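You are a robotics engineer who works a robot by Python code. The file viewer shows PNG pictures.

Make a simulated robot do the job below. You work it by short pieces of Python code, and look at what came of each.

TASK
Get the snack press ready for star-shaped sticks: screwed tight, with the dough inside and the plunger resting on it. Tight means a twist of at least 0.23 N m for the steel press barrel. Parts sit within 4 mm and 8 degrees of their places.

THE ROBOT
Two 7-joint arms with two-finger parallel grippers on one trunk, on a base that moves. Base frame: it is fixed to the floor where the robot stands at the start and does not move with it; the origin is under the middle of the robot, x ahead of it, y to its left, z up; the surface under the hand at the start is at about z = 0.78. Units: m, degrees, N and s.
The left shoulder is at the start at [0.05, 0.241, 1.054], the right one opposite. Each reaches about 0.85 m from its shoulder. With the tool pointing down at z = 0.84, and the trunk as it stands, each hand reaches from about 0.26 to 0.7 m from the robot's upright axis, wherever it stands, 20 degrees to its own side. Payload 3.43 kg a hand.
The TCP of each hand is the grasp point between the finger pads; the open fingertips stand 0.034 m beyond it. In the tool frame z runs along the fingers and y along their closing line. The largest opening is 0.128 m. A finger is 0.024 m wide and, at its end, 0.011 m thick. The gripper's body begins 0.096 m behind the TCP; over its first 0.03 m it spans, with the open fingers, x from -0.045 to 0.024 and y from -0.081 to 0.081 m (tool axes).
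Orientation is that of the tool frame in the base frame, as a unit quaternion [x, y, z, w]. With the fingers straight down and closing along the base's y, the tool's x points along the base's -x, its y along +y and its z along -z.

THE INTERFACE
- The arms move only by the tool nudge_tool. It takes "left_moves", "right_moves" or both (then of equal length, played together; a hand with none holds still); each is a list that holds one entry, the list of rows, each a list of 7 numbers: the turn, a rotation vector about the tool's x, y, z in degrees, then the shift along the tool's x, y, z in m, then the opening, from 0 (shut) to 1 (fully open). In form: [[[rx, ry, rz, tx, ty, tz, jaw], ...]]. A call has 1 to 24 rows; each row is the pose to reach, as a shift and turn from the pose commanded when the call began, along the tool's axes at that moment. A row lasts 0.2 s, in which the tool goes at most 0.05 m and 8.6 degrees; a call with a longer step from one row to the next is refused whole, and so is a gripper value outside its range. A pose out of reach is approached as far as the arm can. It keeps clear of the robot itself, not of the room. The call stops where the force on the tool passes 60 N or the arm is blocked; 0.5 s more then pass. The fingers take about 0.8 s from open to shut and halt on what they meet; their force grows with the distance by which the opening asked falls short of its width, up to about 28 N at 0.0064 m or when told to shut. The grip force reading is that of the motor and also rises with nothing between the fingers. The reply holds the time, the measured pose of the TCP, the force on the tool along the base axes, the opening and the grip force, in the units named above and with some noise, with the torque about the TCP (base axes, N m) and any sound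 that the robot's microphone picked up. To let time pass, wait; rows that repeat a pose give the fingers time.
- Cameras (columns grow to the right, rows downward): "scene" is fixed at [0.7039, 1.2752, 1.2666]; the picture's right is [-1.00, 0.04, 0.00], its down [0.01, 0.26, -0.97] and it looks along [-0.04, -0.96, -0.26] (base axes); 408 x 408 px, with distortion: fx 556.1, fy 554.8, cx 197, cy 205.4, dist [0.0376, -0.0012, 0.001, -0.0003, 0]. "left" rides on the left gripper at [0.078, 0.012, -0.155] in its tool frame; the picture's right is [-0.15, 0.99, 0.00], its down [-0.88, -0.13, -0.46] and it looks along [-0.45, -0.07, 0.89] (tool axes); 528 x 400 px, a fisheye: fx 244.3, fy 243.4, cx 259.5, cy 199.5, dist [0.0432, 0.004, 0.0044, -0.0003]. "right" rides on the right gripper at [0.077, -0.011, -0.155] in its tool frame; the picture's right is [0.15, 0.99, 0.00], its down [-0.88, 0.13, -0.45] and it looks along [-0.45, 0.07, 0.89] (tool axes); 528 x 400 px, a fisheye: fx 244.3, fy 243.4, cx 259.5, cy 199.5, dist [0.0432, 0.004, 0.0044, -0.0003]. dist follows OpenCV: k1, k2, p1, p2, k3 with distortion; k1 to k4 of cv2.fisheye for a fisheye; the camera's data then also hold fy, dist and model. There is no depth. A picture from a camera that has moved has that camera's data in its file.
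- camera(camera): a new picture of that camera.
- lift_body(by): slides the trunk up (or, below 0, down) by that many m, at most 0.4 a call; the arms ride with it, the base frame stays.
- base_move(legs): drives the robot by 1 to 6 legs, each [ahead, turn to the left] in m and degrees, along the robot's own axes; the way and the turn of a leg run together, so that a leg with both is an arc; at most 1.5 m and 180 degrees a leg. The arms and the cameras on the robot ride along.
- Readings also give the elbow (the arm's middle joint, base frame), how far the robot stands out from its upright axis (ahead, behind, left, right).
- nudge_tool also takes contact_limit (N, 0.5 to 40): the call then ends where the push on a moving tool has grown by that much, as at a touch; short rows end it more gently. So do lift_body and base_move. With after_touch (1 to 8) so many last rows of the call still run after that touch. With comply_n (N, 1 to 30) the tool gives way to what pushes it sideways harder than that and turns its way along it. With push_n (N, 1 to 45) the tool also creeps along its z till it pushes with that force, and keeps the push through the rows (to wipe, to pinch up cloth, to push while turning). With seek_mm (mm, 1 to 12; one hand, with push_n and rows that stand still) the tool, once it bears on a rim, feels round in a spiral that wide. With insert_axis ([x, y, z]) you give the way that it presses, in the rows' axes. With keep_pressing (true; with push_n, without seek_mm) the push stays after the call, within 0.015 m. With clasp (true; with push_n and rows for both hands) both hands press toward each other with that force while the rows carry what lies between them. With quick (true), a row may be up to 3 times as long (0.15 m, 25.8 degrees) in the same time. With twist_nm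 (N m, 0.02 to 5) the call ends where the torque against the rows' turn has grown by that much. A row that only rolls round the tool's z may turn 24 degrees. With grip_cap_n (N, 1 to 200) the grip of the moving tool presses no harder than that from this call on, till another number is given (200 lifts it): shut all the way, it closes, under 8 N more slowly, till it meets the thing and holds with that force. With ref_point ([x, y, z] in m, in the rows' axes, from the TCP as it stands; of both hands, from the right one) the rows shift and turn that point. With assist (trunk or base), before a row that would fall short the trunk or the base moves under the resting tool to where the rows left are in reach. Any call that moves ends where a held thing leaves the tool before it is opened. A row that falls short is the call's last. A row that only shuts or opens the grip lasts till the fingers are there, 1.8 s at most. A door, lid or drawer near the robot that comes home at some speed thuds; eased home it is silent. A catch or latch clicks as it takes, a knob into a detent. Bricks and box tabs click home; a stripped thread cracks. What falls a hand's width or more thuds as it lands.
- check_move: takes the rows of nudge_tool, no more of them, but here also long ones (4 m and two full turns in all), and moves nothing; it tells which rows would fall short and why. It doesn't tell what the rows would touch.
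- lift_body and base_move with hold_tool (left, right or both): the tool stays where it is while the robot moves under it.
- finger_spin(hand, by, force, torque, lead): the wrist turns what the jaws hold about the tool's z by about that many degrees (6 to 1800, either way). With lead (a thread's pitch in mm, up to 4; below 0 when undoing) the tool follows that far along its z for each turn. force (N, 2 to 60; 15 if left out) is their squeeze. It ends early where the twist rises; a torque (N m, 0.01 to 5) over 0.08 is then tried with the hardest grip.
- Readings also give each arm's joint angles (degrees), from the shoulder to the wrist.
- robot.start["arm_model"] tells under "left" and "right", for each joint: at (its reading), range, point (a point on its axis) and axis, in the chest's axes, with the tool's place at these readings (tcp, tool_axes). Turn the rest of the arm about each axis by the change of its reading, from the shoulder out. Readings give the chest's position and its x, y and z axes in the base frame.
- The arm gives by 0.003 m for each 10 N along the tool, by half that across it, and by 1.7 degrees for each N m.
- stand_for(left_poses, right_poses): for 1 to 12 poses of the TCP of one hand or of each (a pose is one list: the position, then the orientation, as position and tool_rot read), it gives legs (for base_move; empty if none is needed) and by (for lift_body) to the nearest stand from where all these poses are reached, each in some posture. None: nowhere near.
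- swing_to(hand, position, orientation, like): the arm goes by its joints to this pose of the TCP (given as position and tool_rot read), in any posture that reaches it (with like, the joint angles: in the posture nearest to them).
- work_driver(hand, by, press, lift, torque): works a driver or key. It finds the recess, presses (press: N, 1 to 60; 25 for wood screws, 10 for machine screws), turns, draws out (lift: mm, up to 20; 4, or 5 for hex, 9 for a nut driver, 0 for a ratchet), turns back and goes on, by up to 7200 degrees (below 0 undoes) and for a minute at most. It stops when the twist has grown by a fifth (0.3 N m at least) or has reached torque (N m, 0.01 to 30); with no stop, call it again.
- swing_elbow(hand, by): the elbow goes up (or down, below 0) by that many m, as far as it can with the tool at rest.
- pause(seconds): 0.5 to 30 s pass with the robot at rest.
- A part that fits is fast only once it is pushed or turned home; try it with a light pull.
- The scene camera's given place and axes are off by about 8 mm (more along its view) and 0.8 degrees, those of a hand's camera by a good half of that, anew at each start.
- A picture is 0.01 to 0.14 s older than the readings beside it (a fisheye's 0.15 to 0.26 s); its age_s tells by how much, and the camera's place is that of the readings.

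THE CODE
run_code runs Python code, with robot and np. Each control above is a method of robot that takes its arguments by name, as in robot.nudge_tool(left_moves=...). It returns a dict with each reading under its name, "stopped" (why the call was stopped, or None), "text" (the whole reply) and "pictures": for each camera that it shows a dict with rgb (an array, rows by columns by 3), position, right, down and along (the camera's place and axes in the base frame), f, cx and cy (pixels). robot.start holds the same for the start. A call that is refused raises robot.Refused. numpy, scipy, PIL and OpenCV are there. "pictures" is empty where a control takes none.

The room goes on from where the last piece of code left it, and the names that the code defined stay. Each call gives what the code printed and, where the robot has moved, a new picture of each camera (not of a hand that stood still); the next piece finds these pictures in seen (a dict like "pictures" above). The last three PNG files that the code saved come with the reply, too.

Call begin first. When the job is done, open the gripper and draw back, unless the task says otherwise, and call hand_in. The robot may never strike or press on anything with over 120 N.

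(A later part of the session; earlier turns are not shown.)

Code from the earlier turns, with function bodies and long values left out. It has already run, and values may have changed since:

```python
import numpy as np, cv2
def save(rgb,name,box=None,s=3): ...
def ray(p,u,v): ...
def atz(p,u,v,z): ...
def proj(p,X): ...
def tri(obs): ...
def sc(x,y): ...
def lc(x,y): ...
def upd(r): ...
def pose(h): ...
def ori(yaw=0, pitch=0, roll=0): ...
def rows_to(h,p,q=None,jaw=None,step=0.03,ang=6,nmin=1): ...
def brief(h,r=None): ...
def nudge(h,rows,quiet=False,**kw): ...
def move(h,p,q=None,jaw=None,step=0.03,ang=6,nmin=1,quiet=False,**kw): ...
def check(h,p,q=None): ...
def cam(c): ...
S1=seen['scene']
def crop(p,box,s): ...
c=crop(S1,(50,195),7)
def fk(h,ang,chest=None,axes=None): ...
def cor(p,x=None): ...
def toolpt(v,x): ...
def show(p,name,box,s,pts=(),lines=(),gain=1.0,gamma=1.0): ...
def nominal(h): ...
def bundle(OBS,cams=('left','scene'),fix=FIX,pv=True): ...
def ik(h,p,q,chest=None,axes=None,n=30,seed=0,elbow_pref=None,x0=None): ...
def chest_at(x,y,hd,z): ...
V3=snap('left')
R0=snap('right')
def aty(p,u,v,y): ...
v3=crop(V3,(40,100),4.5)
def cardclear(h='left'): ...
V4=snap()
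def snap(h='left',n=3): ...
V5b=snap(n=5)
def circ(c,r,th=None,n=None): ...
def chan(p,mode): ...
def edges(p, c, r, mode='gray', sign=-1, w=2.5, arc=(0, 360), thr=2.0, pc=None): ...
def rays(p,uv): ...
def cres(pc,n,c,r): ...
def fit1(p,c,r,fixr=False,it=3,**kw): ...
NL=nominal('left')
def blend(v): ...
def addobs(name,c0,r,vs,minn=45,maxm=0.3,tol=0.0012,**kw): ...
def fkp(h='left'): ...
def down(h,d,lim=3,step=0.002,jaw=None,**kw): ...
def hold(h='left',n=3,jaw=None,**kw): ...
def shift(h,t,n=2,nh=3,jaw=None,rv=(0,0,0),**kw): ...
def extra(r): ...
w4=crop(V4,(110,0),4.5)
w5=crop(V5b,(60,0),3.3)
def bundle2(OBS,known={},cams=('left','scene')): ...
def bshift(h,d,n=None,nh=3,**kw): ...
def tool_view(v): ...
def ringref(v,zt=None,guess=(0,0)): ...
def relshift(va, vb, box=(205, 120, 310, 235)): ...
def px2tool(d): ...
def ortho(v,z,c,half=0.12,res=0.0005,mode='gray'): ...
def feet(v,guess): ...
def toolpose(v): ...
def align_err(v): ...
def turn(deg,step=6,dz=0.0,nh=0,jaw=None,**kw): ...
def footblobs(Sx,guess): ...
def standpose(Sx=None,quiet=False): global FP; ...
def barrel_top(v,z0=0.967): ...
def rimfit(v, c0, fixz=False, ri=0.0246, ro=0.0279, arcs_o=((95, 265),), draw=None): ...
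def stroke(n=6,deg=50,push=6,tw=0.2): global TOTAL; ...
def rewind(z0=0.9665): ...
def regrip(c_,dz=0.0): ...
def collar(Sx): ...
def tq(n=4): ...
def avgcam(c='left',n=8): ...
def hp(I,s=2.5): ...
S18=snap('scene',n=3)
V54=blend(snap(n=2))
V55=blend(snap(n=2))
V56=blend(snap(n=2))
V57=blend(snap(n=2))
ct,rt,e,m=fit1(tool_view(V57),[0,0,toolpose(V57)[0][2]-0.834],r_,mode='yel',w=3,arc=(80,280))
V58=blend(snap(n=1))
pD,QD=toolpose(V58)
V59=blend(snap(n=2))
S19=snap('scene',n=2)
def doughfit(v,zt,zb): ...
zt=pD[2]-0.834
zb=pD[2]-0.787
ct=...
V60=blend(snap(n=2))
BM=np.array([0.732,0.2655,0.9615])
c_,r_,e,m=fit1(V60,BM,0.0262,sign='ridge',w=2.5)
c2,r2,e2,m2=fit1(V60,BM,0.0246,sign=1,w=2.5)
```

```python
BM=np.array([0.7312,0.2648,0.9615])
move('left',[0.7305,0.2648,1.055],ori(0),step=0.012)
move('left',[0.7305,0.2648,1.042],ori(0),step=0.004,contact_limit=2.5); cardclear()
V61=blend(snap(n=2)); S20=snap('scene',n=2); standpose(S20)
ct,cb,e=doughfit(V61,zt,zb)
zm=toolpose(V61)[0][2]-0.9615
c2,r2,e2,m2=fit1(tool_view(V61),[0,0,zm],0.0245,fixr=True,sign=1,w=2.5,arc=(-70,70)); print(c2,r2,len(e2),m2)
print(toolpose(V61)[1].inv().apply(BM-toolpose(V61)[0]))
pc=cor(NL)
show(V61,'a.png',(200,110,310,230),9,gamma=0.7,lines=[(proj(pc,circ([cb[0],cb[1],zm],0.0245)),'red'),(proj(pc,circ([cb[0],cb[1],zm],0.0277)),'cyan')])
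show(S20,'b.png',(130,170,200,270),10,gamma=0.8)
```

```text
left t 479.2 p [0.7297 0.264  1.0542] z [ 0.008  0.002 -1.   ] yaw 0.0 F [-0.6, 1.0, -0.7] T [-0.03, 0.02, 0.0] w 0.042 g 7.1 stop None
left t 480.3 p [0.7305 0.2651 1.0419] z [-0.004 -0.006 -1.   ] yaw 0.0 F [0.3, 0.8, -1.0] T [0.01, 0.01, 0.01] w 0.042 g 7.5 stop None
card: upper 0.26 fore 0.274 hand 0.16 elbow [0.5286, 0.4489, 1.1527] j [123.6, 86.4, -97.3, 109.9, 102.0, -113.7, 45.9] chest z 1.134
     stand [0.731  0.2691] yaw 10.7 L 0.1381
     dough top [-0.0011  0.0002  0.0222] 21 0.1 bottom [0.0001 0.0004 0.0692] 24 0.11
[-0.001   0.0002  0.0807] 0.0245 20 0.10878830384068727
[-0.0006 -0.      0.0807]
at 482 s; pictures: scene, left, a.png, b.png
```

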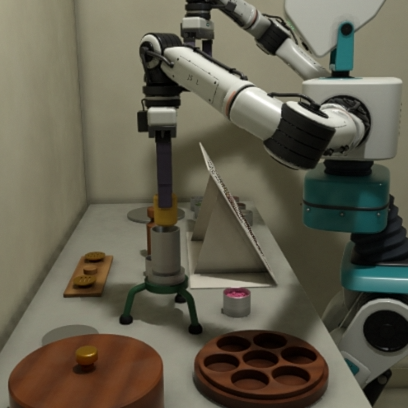

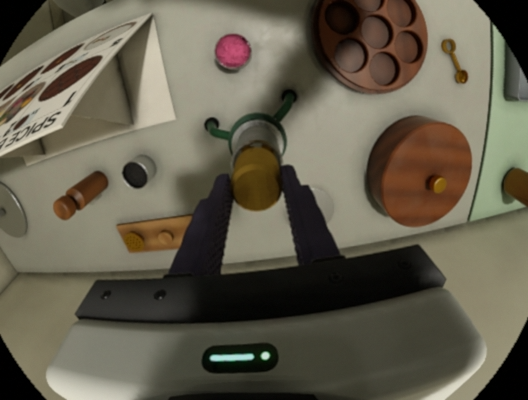

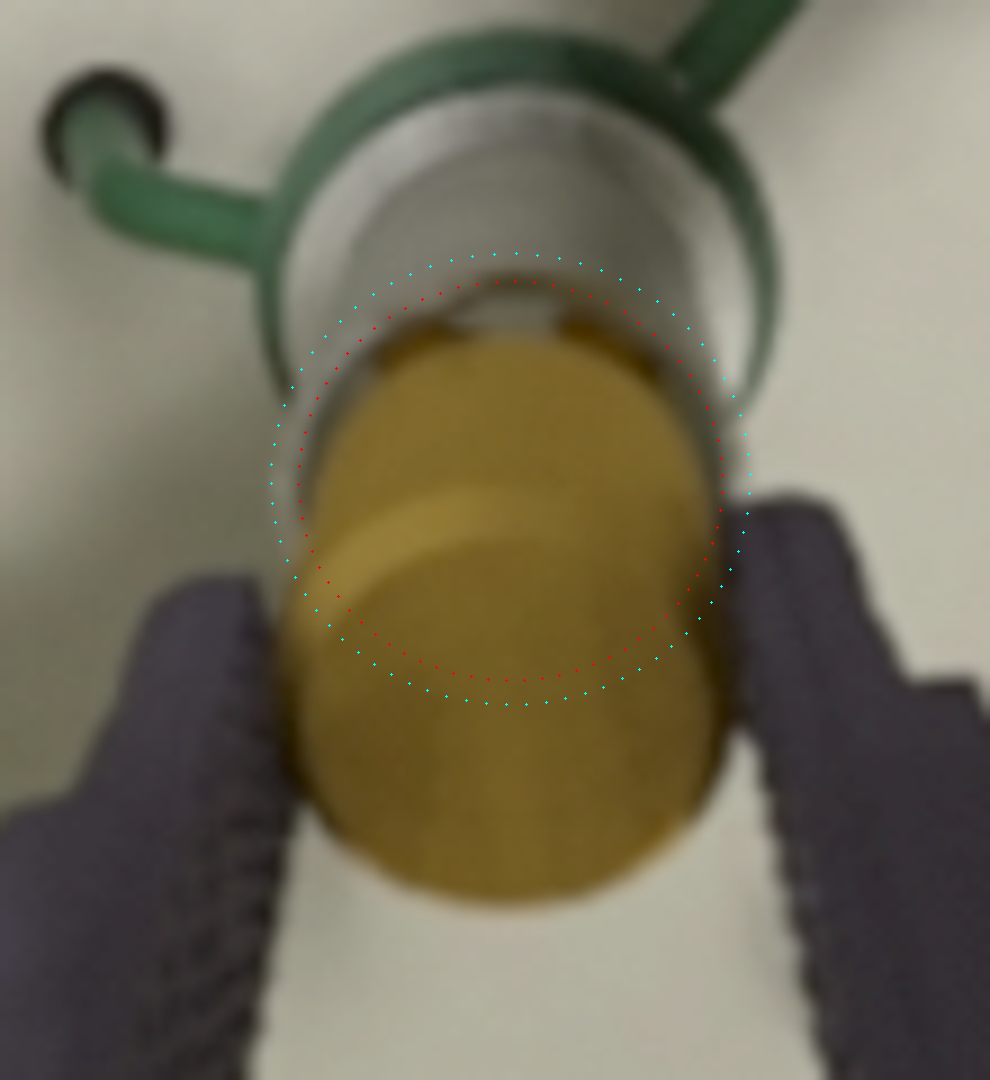

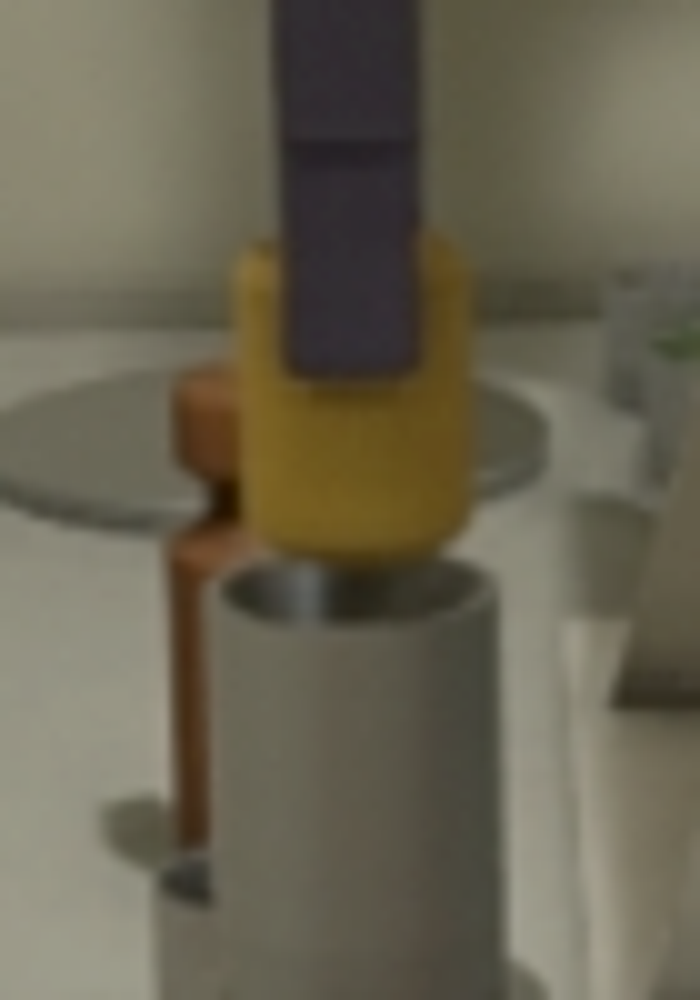

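```python
dz=pose('left')[0][2]-0.9975
r=bshift('left',[0,0,-dz],n=18,nh=2,contact_limit=3)
V62=blend(snap(n=1)); show(V62,'a.png',(200,120,310,230),8,gamma=0.7)
if not r['stopped']:
    nudge('left',[[0,0,0,0,0,0,j/128] for j in (41,42,43,44,45,46,48,50,50,50,50)])
    r=upd(robot.pause(seconds=1)); extra(r)
    bshift('left',[0,0,0.04],n=4,nh=0)
    move('left',[0.80,0.266,1.04],ori(0),jaw=0.075/0.128); cardclear()
    V63=blend(snap(n=2)); standpose()
    show(V63,'b.png',(190,45,310,165),8,gamma=0.7)
```

```text
left t 486.6 p [0.7327 0.2648 0.9974] z [-0.002 -0.006 -1.   ] yaw -0.1 F [-0.1, -0.3, -0.6] T [0.01, 0.02, 0.01] w 0.042 g 7.9 stop None
left t 491.0 p [0.7328 0.2643 0.9973] z [ 0.    -0.006 -1.   ] yaw -0.0 F [0.0, -0.6, 0.0] T [0.0, -0.03, 0.02] w 0.05 g 0.0 stop None
left t 493.3 p [0.7304 0.2655 1.0376] z [ 0.    -0.006 -1.   ] yaw -0.0 F [0.4, -0.2, -0.2] T [0.0, 0.04, 0.0] w 0.05 g 0.1 stop None
left t 494.4 p [0.801  0.265  1.0391] z [-0.004  0.002 -1.   ] yaw -0.1 F [0.1, -1.1, -0.3] T [0.0, 0.01, 0.0] w 0.0748 g 0.2 stop None
card: upper 0.25 fore 0.281 hand 0.207 elbow [0.5698, 0.4213, 1.1761] j [116.7, 76.9, -95.8, 93.6, 97.6, -110.0, 37.6] chest z 1.134
     stand [0.7305 0.2698] yaw 9.6 L 0.1375
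at 495 s; pictures: scene, left, a.png, b.png
```

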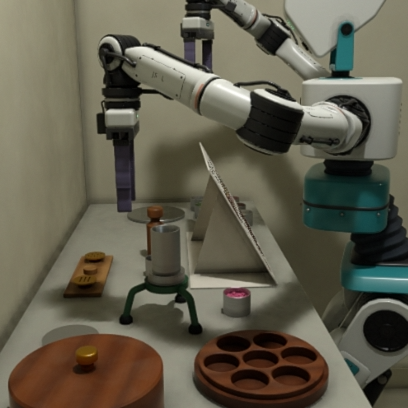

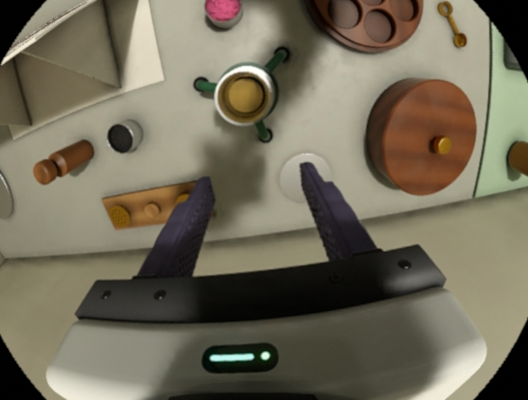

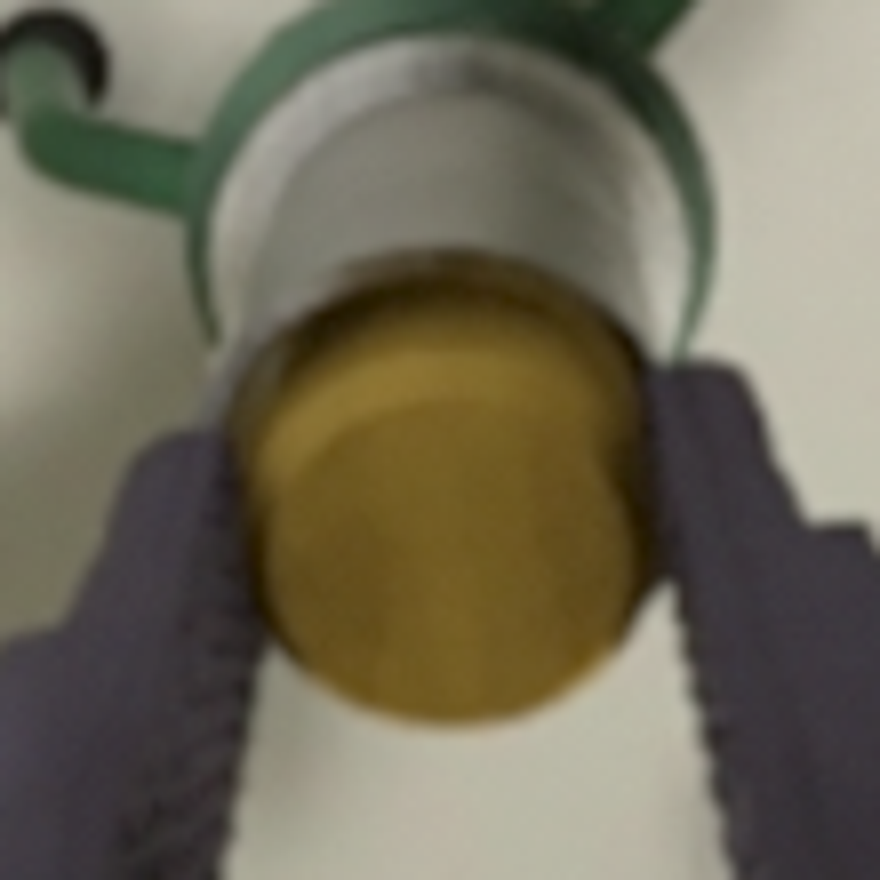

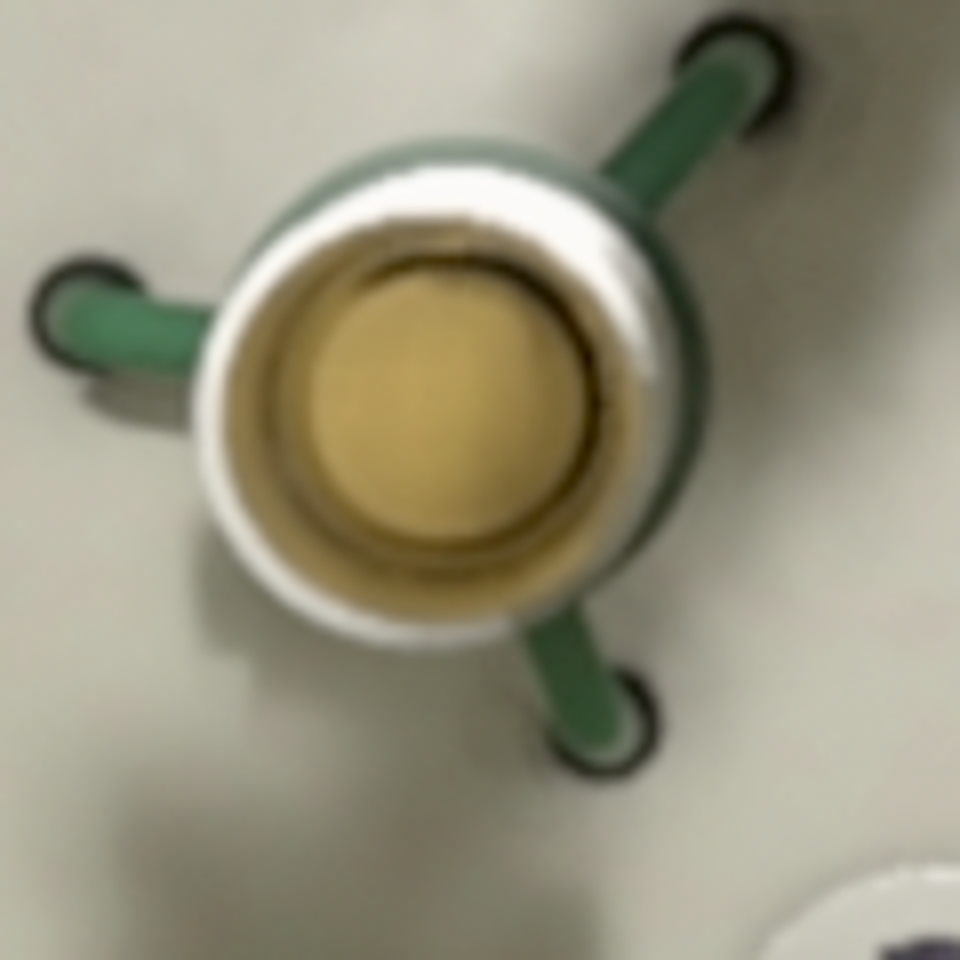

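```python
PL,res_=tri([(cor(V3),)+v3(160,555)[1:],(cor(S1),)+c(735,92)[1:],(cor(V4),)+w4(104,594)[1:],(cor(V5b),)+w5(172,262)[1:]]); print(PL,res_)
print('card top edge',[atz(cor(seen['left']|{'hand':'left'}),*uv,1.047) for uv in [(0,0)]] if 0 else '', atz(cor(R0),120,160,1.047),atz(cor(R0),250,176,1.047),atz(cor(R0),330,184,1.047))
move('left',[0.83,0.2,1.06],ori(-90),ang=8); cardclear()
check('left',[0.80,-0.06,1.06],ori(-170))
move('left',[0.83,0.05,1.06],ori(-170),ang=8); cardclear()
V64=blend(snap(n=1))
move('left',[PL[0],PL[1],1.05],ori(-180)); cardclear()
V65=blend(snap(n=2))
```

```text
[ 0.7661 -0.0773  0.9119] [array([-0.4,  0.9]), array([0.6, 0.5]), array([0.1, 0.4]), array([ 0.5, -0.6])]
card top edge  [ 0.6433 -0.2745  1.047 ] [ 0.644  -0.0672  1.047 ] [0.6384 0.0549 1.047 ]
left t 498.2 p [0.8306 0.202  1.0612] z [-0.003  0.    -1.   ] yaw -90.2 F [-0.2, -0.4, -0.2] T [0.0, -0.02, 0.0] w 0.0748 g 0.0 stop None
card: upper 0.234 fore 0.267 hand 0.202 elbow [0.6126, 0.3783, 1.1942] j [115.2, 64.7, -94.5, 86.6, 100.0, -109.1, -47.1] chest z 1.1343
every row is in reach
left t 500.7 p [0.8306 0.0489 1.0586] z [-0.003  0.006 -1.   ] yaw -170.0 F [-0.3, 0.3, -0.2] T [0.01, -0.01, 0.02] w 0.0748 g 0.1 stop None
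card: upper 0.193 fore 0.221 hand 0.189 elbow [0.6655, 0.2874, 1.2132] j [110.3, 44.5, -90.9, 82.3, 102.7, -105.3, -110.7] chest z 1.1309
left t 502.6 p [ 0.763  -0.0798  1.0505] z [ 0.002  0.002 -1.   ] yaw -179.8 F [-0.3, 0.1, 0.6] T [-0.02, 0.0, 0.02] w 0.0748 g 0.2 stop None
card: upper 0.172 fore 0.199 hand 0.121 elbow [0.6855, 0.2054, 1.2264] j [109.4, 28.9, -89.8, 85.5, 106.2, -100.7, -101.7] chest z 1.1321
at 504 s; pictures: scene, left
```

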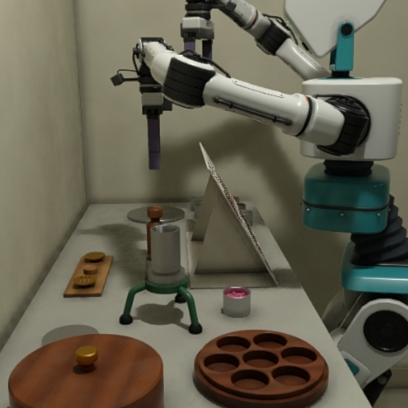

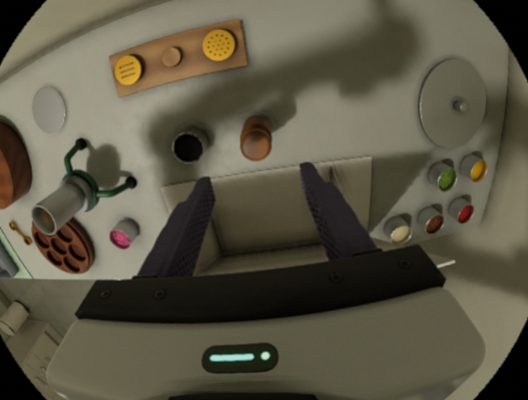

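```python
move('left',[PL[0],PL[1],0.97],ori(-180),step=0.01,contact_limit=4); cardclear()
V66=blend(snap(n=2))
for v in (V65,V66):
    c_,r_,e,m=fit1(v,[PL[0],PL[1],0.907],0.0195,mode='red',w=3,arc=(100,260)); print('knob',c_,r_,len(e),m)
    c2,r2,e2,m2=fit1(v,[PL[0],PL[1],0.781],0.023,mode='red',w=3,arc=(-75,75)); print('foot',c2,r2,len(e2),m2)
show(V66,'a.png',(210,105,300,205),10,gamma=0.7,lines=[(e,'red'),(e2,'cyan')])
ax_=[[PL[0],PL[1],z] for z in np.arange(0.78,0.921,0.01)]
show(S1,'b.png',(135,198,175,268),14,gamma=0.7,pts=[(u,'cyan') for u in proj(cor(S1),ax_)],lines=[(proj(cor(S1),circ([PL[0],PL[1],0.875],0.023)),'red'),(proj(cor(S1),circ([PL[0],PL[1],0.907],0.02)),'red')])
```

```text
left t 507.3 p [ 0.7686 -0.0763  0.9703] z [-0.    -0.008 -1.   ] yaw 179.9 F [1.0, -0.5, -0.2] T [-0.02, 0.03, 0.04] w 0.0748 g 0.1 stop None
card: upper 0.151 fore 0.163 hand 0.126 elbow [0.694, 0.2171, 1.1878] j [101.4, 31.7, -93.0, 91.0, 99.7, -92.4, -101.0] chest z 1.1349
knob [ 0.7652 -0.0773  0.907 ] 0.018839593847139364 32 0.0702656936444699
foot [ 0.7657 -0.0778  0.781 ] 0.022504129649398807 29 0.16536017130617914
knob [ 0.7655 -0.0774  0.907 ] 0.01911008437160134 32 0.09724441620839394
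foot [ 0.7653 -0.0781  0.781 ] 0.02329633558079713 28 0.1354765643414354
at 508 s; pictures: scene, left, a.png, b.png
```

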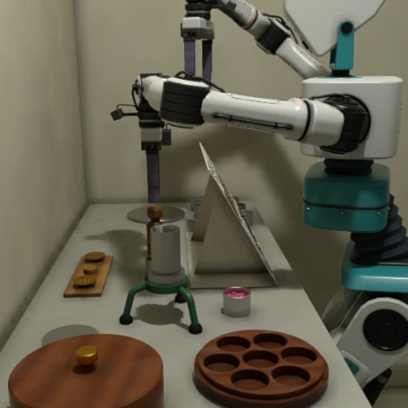

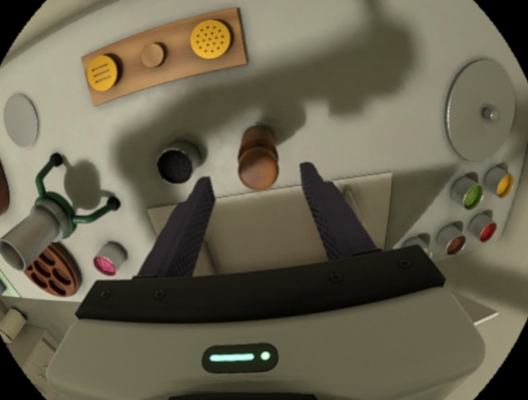

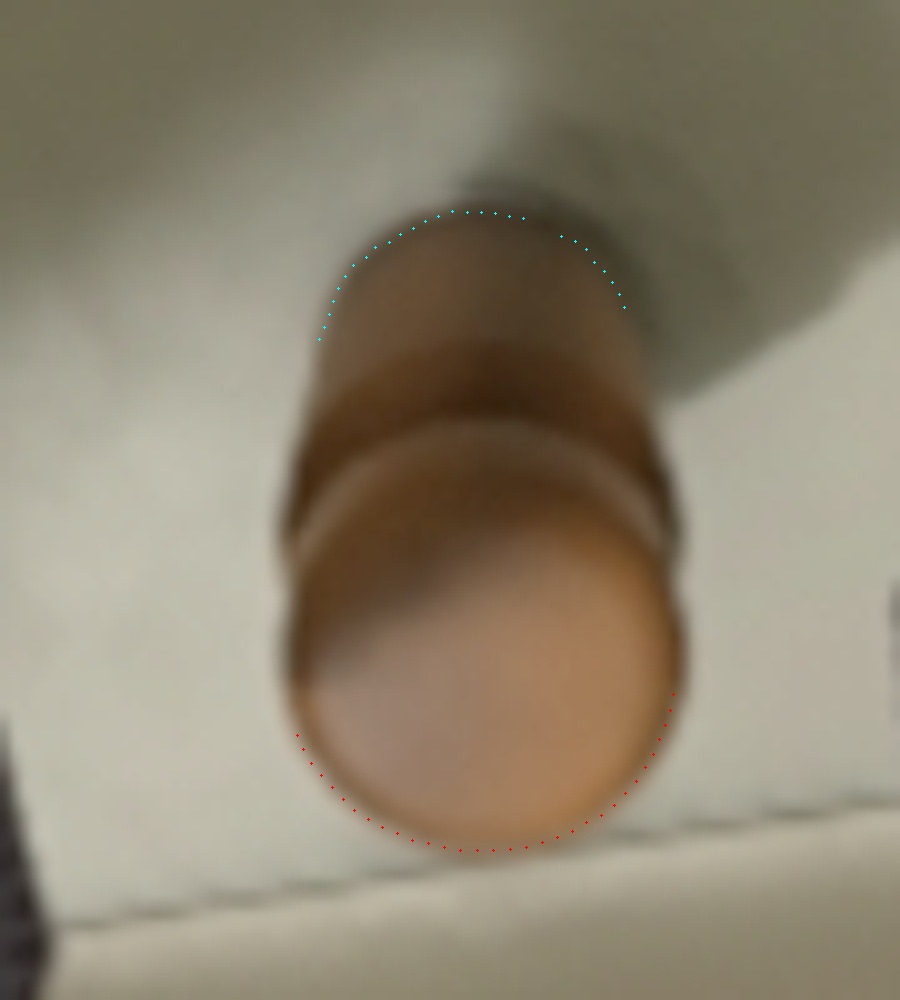

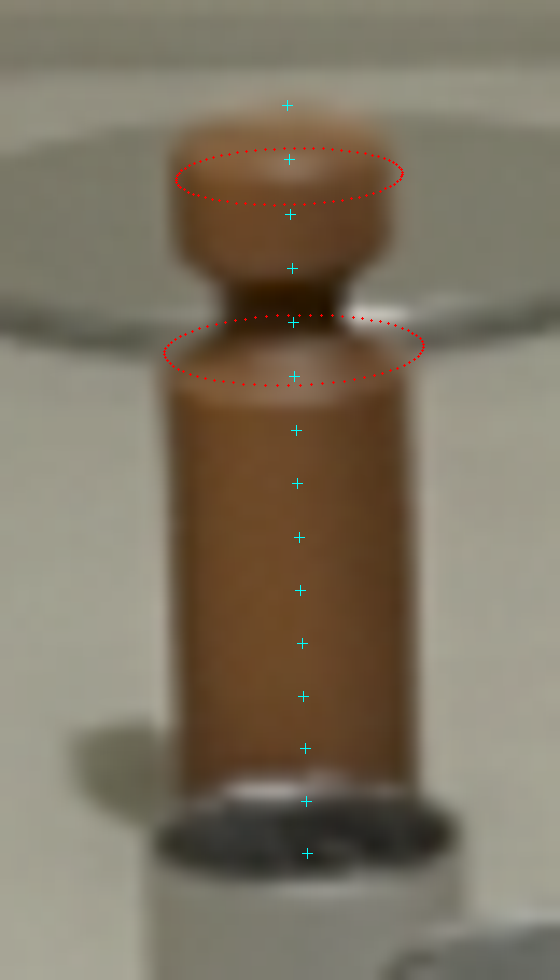

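```python
PL=np.array([0.7655,-0.0775,0.915])
move('left',[PL[0],PL[1],0.94],ori(-180),step=0.01,contact_limit=4,jaw=0.062/0.128); cardclear()
V67=blend(snap(n=1))
def plfit(v,zk,zf):
    tv=tool_view(v)
    ck,rk,e,m=fit1(tv,[0,0,zk],0.0194,fixr=True,mode='red',w=3,arc=(115,245))
    cf,rf,e2,m2=fit1(tv,[0,0,zf],0.0228,fixr=True,mode='red',w=3,arc=(-65,65))
    print('     knob',ck,len(e),round(m,2),'foot',cf,len(e2),round(m2,2)); return ck,cf,np.r_[e,e2]
z=toolpose(V67)[0][2]; ck,cf,e=plfit(V67,z-0.909,z-0.781)
shift('left',[ck[0],ck[1],z-0.917],n=6,nh=2,contact_limit=3); cardclear()
V68=blend(snap(n=2)); z=toolpose(V68)[0][2]; ck,cf,e=plfit(V68,z-0.909,z-0.781)
show(V68,'a.png',(200,110,310,240),8,gamma=0.7,lines=[(e,'red')])
```

```text
left t 510.1 p [ 0.7675 -0.0775  0.9411] z [ 0.002 -0.002 -1.   ] yaw 179.9 F [-0.5, -0.3, 0.7] T [0.02, -0.02, 0.0] w 0.064 g 0.1 stop None
card: upper 0.144 fore 0.15 hand 0.125 elbow [0.6933, 0.2133, 1.1769] j [99.4, 31.7, -95.4, 92.3, 97.9, -89.2, -100.0] chest z 1.1346
     knob [0.0011 0.0006 0.0321] 26 0.1 foot [0.0003 0.0008 0.1601] 25 0.24
left t 513.2 p [ 0.7668 -0.0769  0.9155] z [ 0.  0. -1.] yaw 179.9 F [0.5, 0.6, 0.2] T [0.0, 0.04, -0.02] w 0.0632 g 0.1 stop None
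card: upper 0.136 fore 0.138 hand 0.125 elbow [0.6943, 0.215, 1.1649] j [96.9, 31.8, -96.3, 92.5, 95.7, -87.1, -100.0] chest z 1.1346
     knob [-0.0001  0.0014  0.0072] 26 0.1 foot [-0.0002  0.0021  0.1352] 21 0.3
at 514 s; pictures: scene, left, a.png
```

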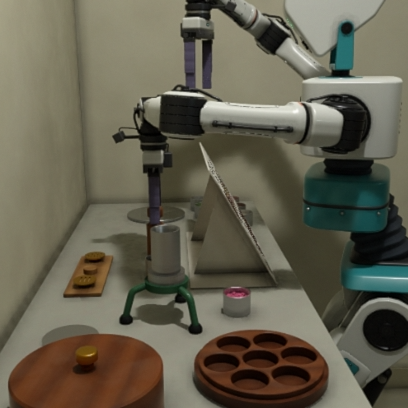

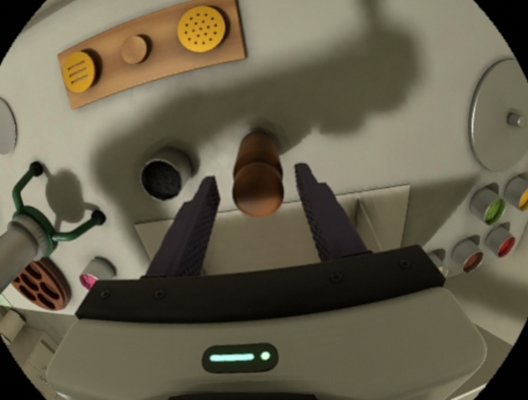

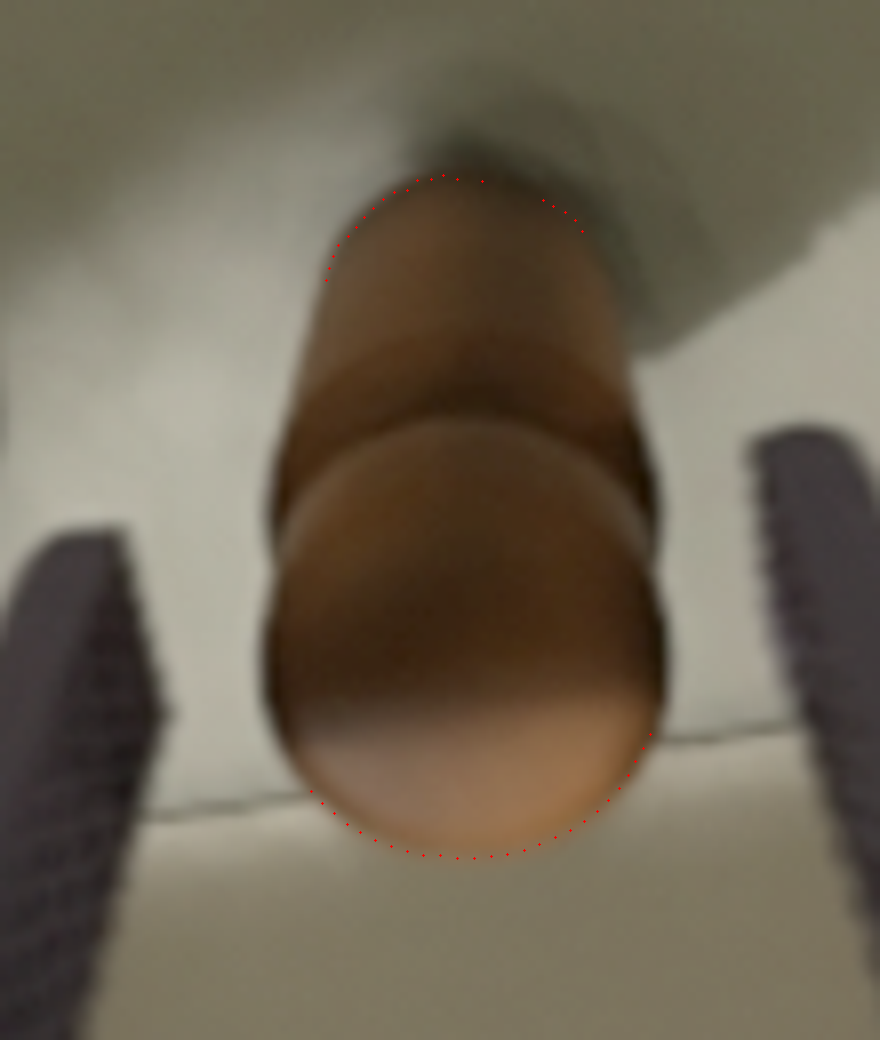

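```python
shift('left',[0,0.0013,0],n=1,nh=2,jaw=0.048/0.128)
hold('left',1,jaw=0.0,grip_cap_n=16); hold('left',3)
V69=blend(snap(n=1)); zP=toolpose(V69)[0][2]; zk,zf=zP-0.909,zP-0.781
plfit(V69,zk,zf)
bshift('left',[0,0,0.03],n=6,nh=3)
V70=blend(snap(n=2)); ck,cf,e=plfit(V70,zk,zf)
show(V70,'a.png',(200,110,310,240),8,gamma=0.7,lines=[(e,'red')])
check('left',[0.83,0.1,1.115],ori(-120)); check('left',[0.731,0.265,1.115],ori(-90))
```

```text
left t 515.6 p [ 0.7663 -0.0779  0.9182] z [ 0.  0. -1.] yaw 179.9 F [-0.1, 0.8, -0.5] T [0.01, 0.0, -0.03] w 0.0525 g 0.3 stop None
left t 516.7 p [ 0.7663 -0.078   0.9182] z [ 0.  0. -1.] yaw 179.9 F [0.1, -0.1, 0.0] T [-0.03, -0.02, 0.01] w 0.039 g 14.3 stop None
left t 517.4 p [ 0.7663 -0.078   0.9182] z [ 0.     0.002 -1.   ] yaw 179.9 F [1.1, 0.4, 0.4] T [0.01, -0.01, 0.0] w 0.0389 g 16.9 stop None
     knob [-0.0004 -0.0005  0.0087] 23 0.16 foot [-0.      0.0006  0.1367] 20 0.28
left t 519.8 p [ 0.7666 -0.0781  0.9473] z [ 0.  0. -1.] yaw 179.9 F [0.5, -0.3, -0.3] T [-0.03, 0.0, 0.0] w 0.0389 g 16.5 stop None
     knob [-0.0005 -0.0006  0.0087] 23 0.1 foot [0.0007 0.001  0.1367] 24 0.13
every row is in reach
every row is in reach
at 521 s; pictures: scene, left, a.png
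```

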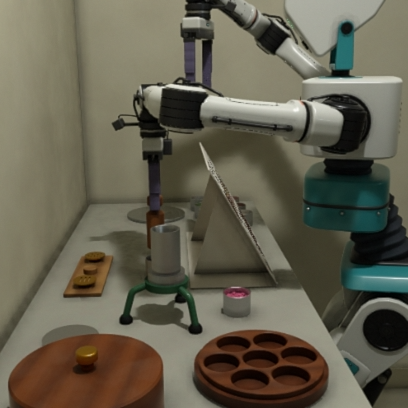

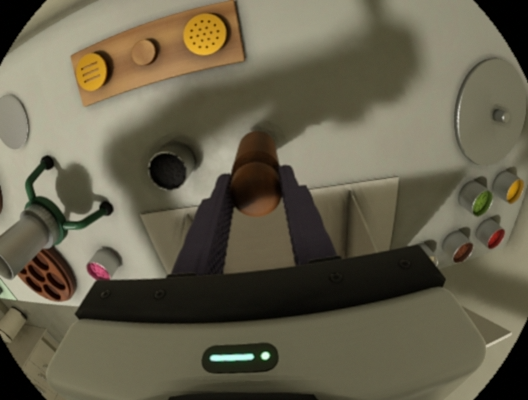

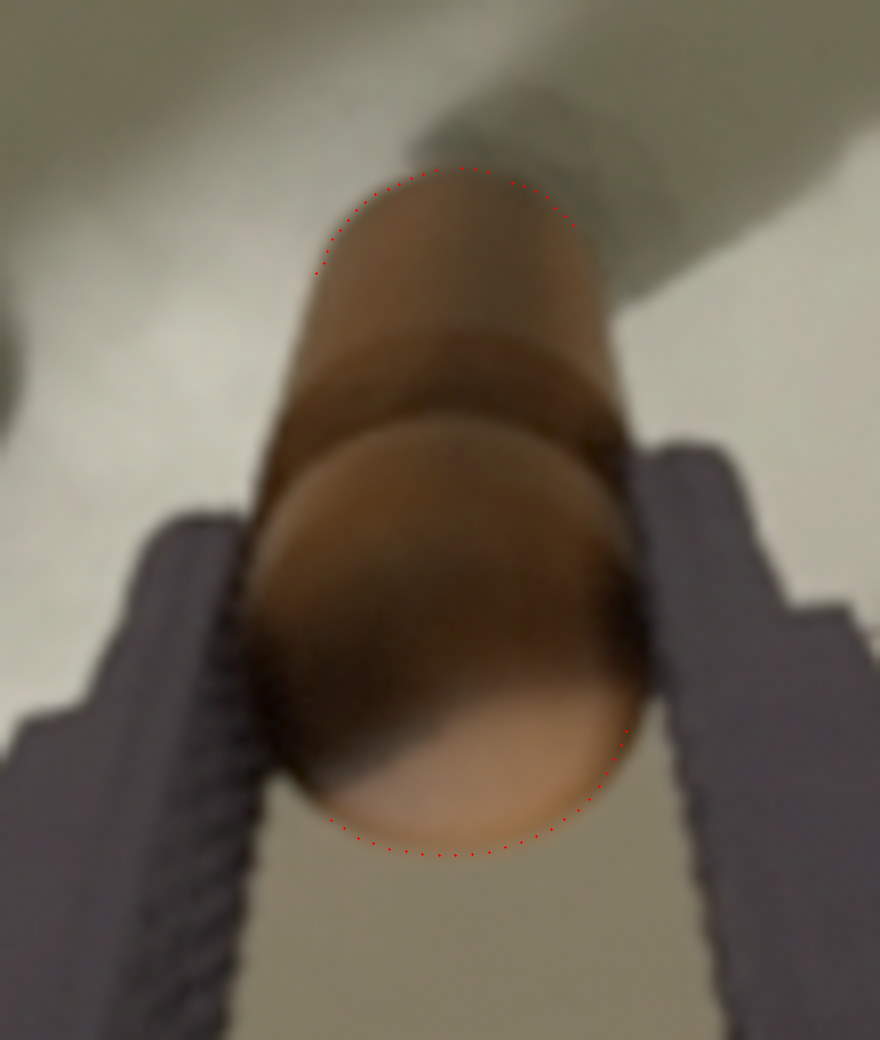

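```python
move('left',[0.785,-0.065,1.04],ori(-180),step=0.02); cardclear()
move('left',[0.83,0.1,1.12],ori(-110),step=0.02,ang=6); cardclear()
move('left',[0.79,0.266,1.122],ori(0),step=0.02,ang=6); cardclear()
V71=blend(snap(n=2)); ck,cf,e=plfit(V71,zk,zf)
c_,r_,e1,m=fit1(V71,BM,0.0262,sign='ridge',w=2.5); print(c_,r_,len(e1),m)
c2,r2,e2,m2=fit1(V71,BM,0.0246,sign=1,w=2.5); print(c2,r2,len(e2),m2); standpose()
show(V71,'a.png',(195,65,315,230),6,gamma=0.7,lines=[(e2,'red'),(e,'cyan')])
```

```text
left t 522.3 p [ 0.7865 -0.0664  1.0414] z [ 0.  0. -1.] yaw 179.8 F [-0.2, 0.0, -2.3] T [-0.02, -0.03, 0.04] w 0.0389 g 16.3 stop None
card: upper 0.171 fore 0.197 hand 0.145 elbow [0.6828, 0.2105, 1.2238] j [108.6, 30.2, -91.4, 83.1, 105.2, -99.9, -106.2] chest z 1.133
left t 525.1 p [0.8274 0.1001 1.1184] z [-0.003  0.    -1.   ] yaw -109.6 F [0.6, -0.5, -1.6] T [-0.01, -0.01, -0.01] w 0.0389 g 16.2 stop None
card: upper 0.223 fore 0.268 hand 0.2 elbow [0.6402, 0.3101, 1.2485] j [122.5, 48.1, -98.8, 78.9, 108.7, -109.5, -57.4] chest z 1.1338
left t 529.2 p [0.7908 0.2658 1.1224] z [ 0.002  0.002 -1.   ] yaw -0.2 F [0.2, -0.1, -1.0] T [-0.05, -0.02, -0.01] w 0.0389 g 16.2 stop None
card: upper 0.256 fore 0.321 hand 0.215 elbow [0.5695, 0.4105, 1.2196] j [140.1, 70.8, -112.3, 87.5, 105.1, -115.9, 36.8] chest z 1.1342
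     knob [ 0.     -0.0005  0.0087] 15 0.1 foot [0.0009 0.001  0.1367] 25 0.24
[0.7314 0.2647 0.9615] 0.026046895475646103 53 0.13660363250071403
[0.7308 0.264  0.9615] 0.02363353070017284 53 0.2820159039645959
     stand [0.7309 0.2695] yaw 10.4 L 0.1374
at 530 s; pictures: scene, left, a.png
```

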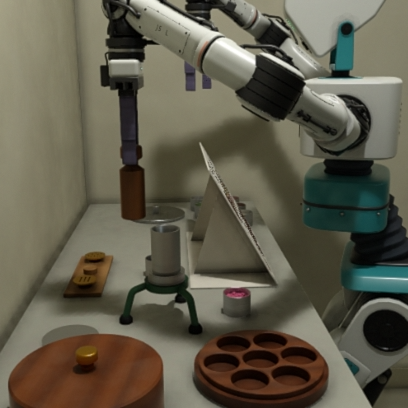

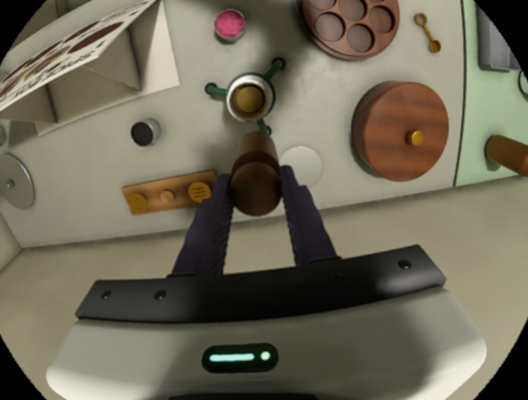

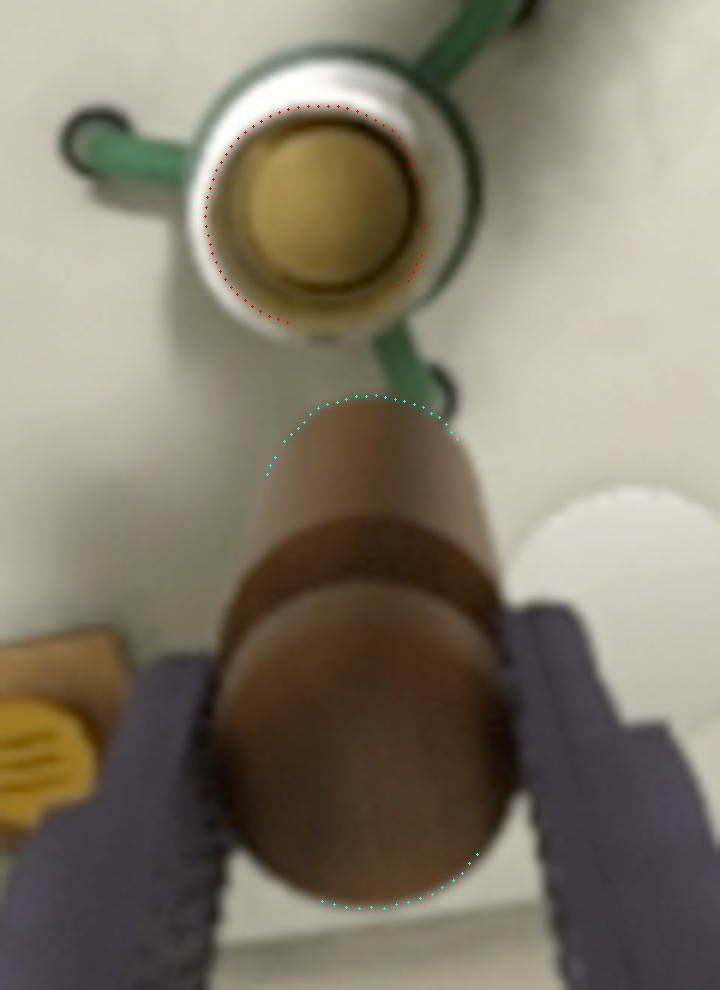

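```python
r=upd(robot.swing_elbow(hand='left',by=0.06)); extra(r); cardclear()
FT=np.array([0.0006,0.0008,zP-0.78])
tgt=BM[:2]-ori(0).apply(FT)[:2]
move('left',[tgt[0],tgt[1],1.118],ori(0),step=0.012)
move('left',[tgt[0],tgt[1],1.106],ori(0),step=0.004,contact_limit=2.5); cardclear()
V72=blend(snap(n=2)); S21=snap('scene',n=3)
ck,cf,e=plfit(V72,zk,zf); p,Q=toolpose(V72); zm=p[2]-0.9615
print('mouth in tool',Q.inv().apply(BM-p),'axis',Q.apply([0,0,1]))
c2,r2,e2,m2=fit1(tool_view(V72),[0,0,zm],0.0245,fixr=True,sign=1,w=2.5,arc=(-70,70)); print(c2,r2,len(e2),m2)
show(V72,'a.png',(210,95,305,190),10,gamma=0.7,lines=[(proj(pc,circ([FT[0],FT[1],zm],0.0245)),'red'),(proj(pc,circ([FT[0],FT[1],zm],0.0277)),'cyan')])
show(S21,'b.png',(130,160,200,260),10,gamma=0.8)
```

```text
card: upper 0.264 fore 0.34 hand 0.215 elbow [0.5371, 0.4036, 1.2735] j [163.2, 63.0, -146.1, 87.3, 115.9, -104.8, 32.1] chest z 1.1329
left t 532.9 p [0.7333 0.2628 1.1171] z [ 0.002  0.    -1.   ] yaw 0.1 F [0.2, 0.8, -1.7] T [-0.04, -0.03, -0.02] w 0.0389 g 16.6 stop None
left t 534.0 p [0.7302 0.2656 1.105 ] z [ 0.  0. -1.] yaw 0.1 F [0.1, 0.2, -0.8] T [0.0, -0.02, 0.03] w 0.0389 g 16.5 stop None
card: upper 0.264 fore 0.316 hand 0.171 elbow [0.5259, 0.4399, 1.2069] j [165.1, 77.3, -135.3, 103.2, 110.4, -114.8, 44.3] chest z 1.1327
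     knob [ 0.0002 -0.0005  0.0087] 15 0.14 foot [0.0016 0.0004 0.1367] 15 0.38
mouth in tool [-0.0004 -0.0006  0.144 ] axis [ 0.0003 -0.0005 -1.    ]
[0.0025 0.0002 0.144 ] 0.0245 19 0.14905136889869358
at 537 s; pictures: scene, left, a.png, b.png
```

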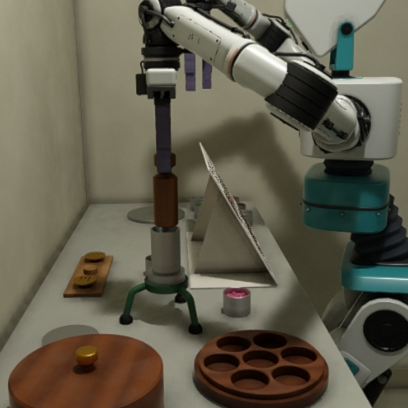

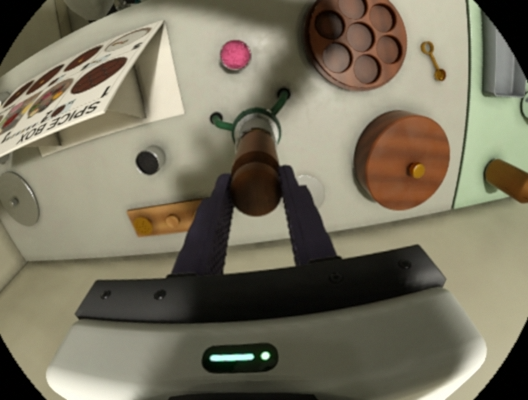

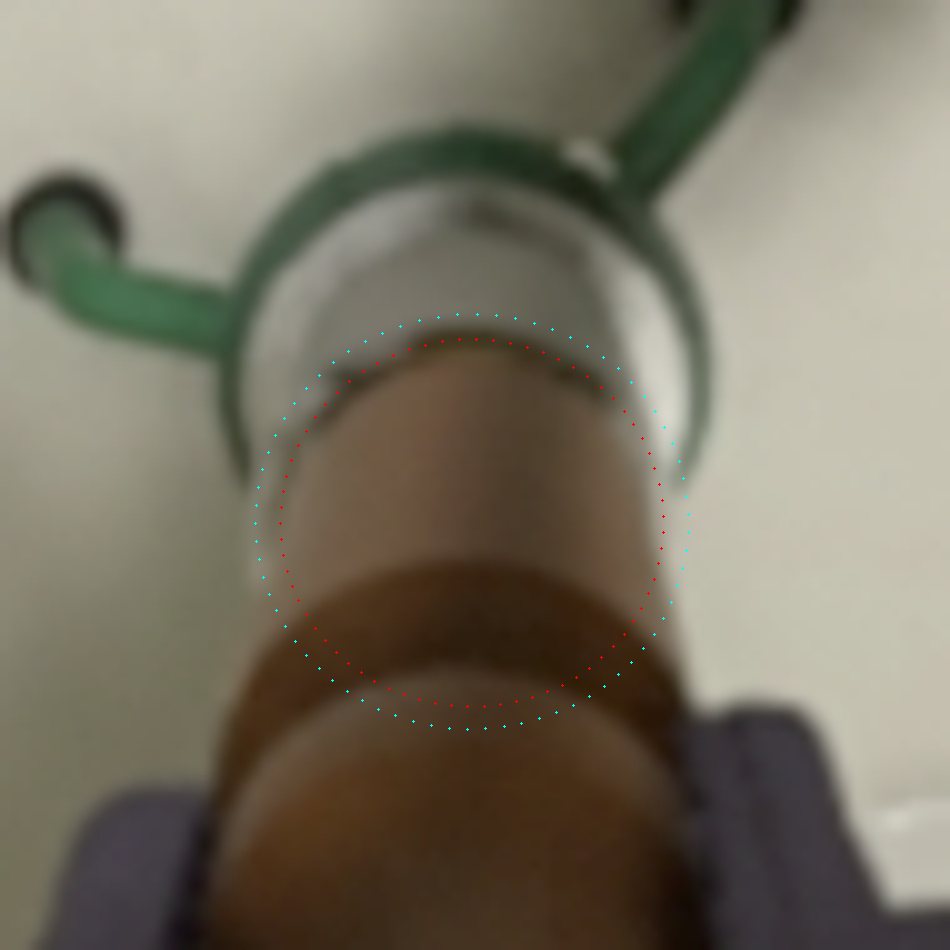

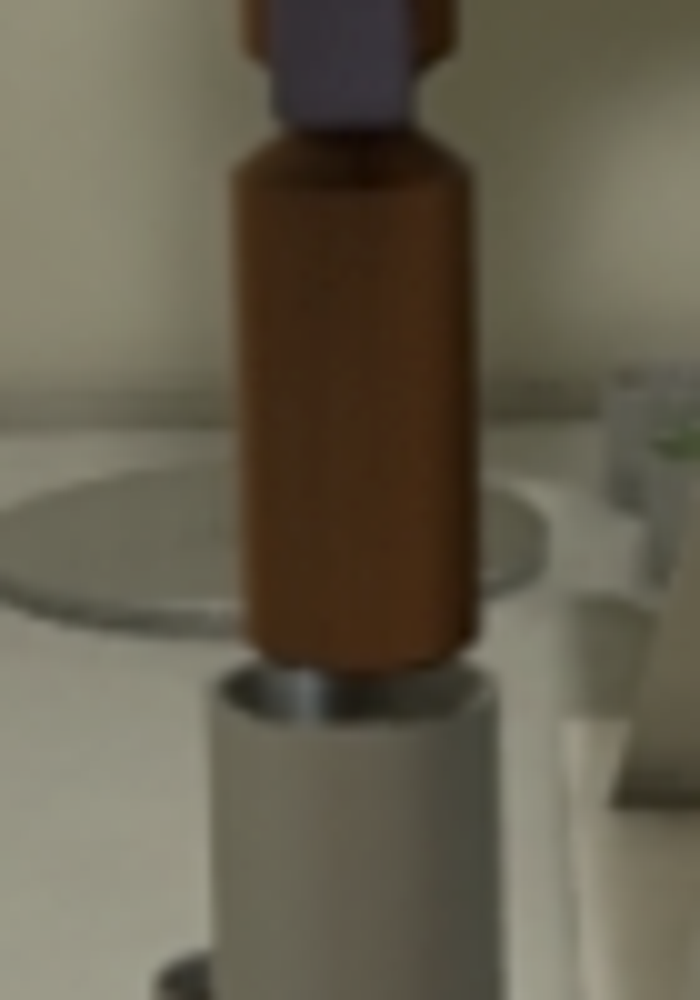

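```python
shift('left',[-0.0012,-0.001,0.002],n=2,nh=2)
r=down('left',0.024,lim=3,step=0.0015)
if not r['stopped']: r=down('left',0.022,lim=3,step=0.001)
hold('left',4)
print('foot z',pose('left')[0][2]-FT[2])
S22=snap('scene',n=2); standpose(S22)
show(S22,'b.png',(120,160,210,340),5.5,gamma=0.8)
```

```text
left t 537.4 p [0.7305 0.2641 1.1028] z [ 0.  0. -1.] yaw 0.1 F [0.7, 0.4, -0.2] T [0.02, 0.02, 0.0] w 0.0389 g 16.2 stop None
left t 540.9 p [0.7315 0.2634 1.08  ] z [-0.006 -0.    -1.   ] yaw 0.1 F [-0.7, -0.5, -1.4] T [0.06, 0.0, 0.02] w 0.0389 g 16.6 stop None
left t 544.7 p [0.7311 0.2642 1.0664] z [-0.006 -0.    -1.   ] yaw 0.2 F [0.6, 0.3, 0.5] T [0.01, 0.03, -0.01] w 0.0389 g 16.2 stop stopped in row 16 (left hand): the force on the tool changed by as much as was asked; the commanded pose now lies on the row's line, as far along as the tool got
left t 545.5 p [0.7312 0.2642 1.0664] z [-0.006 -0.    -1.   ] yaw 0.2 F [-0.1, 0.1, 0.8] T [0.02, 0.03, 0.02] w 0.0389 g 16.5 stop None
foot z 0.9286618116018543
     stand [0.731  0.2694] yaw 10.8 L 0.138
at 547 s; pictures: scene, left, b.png
```

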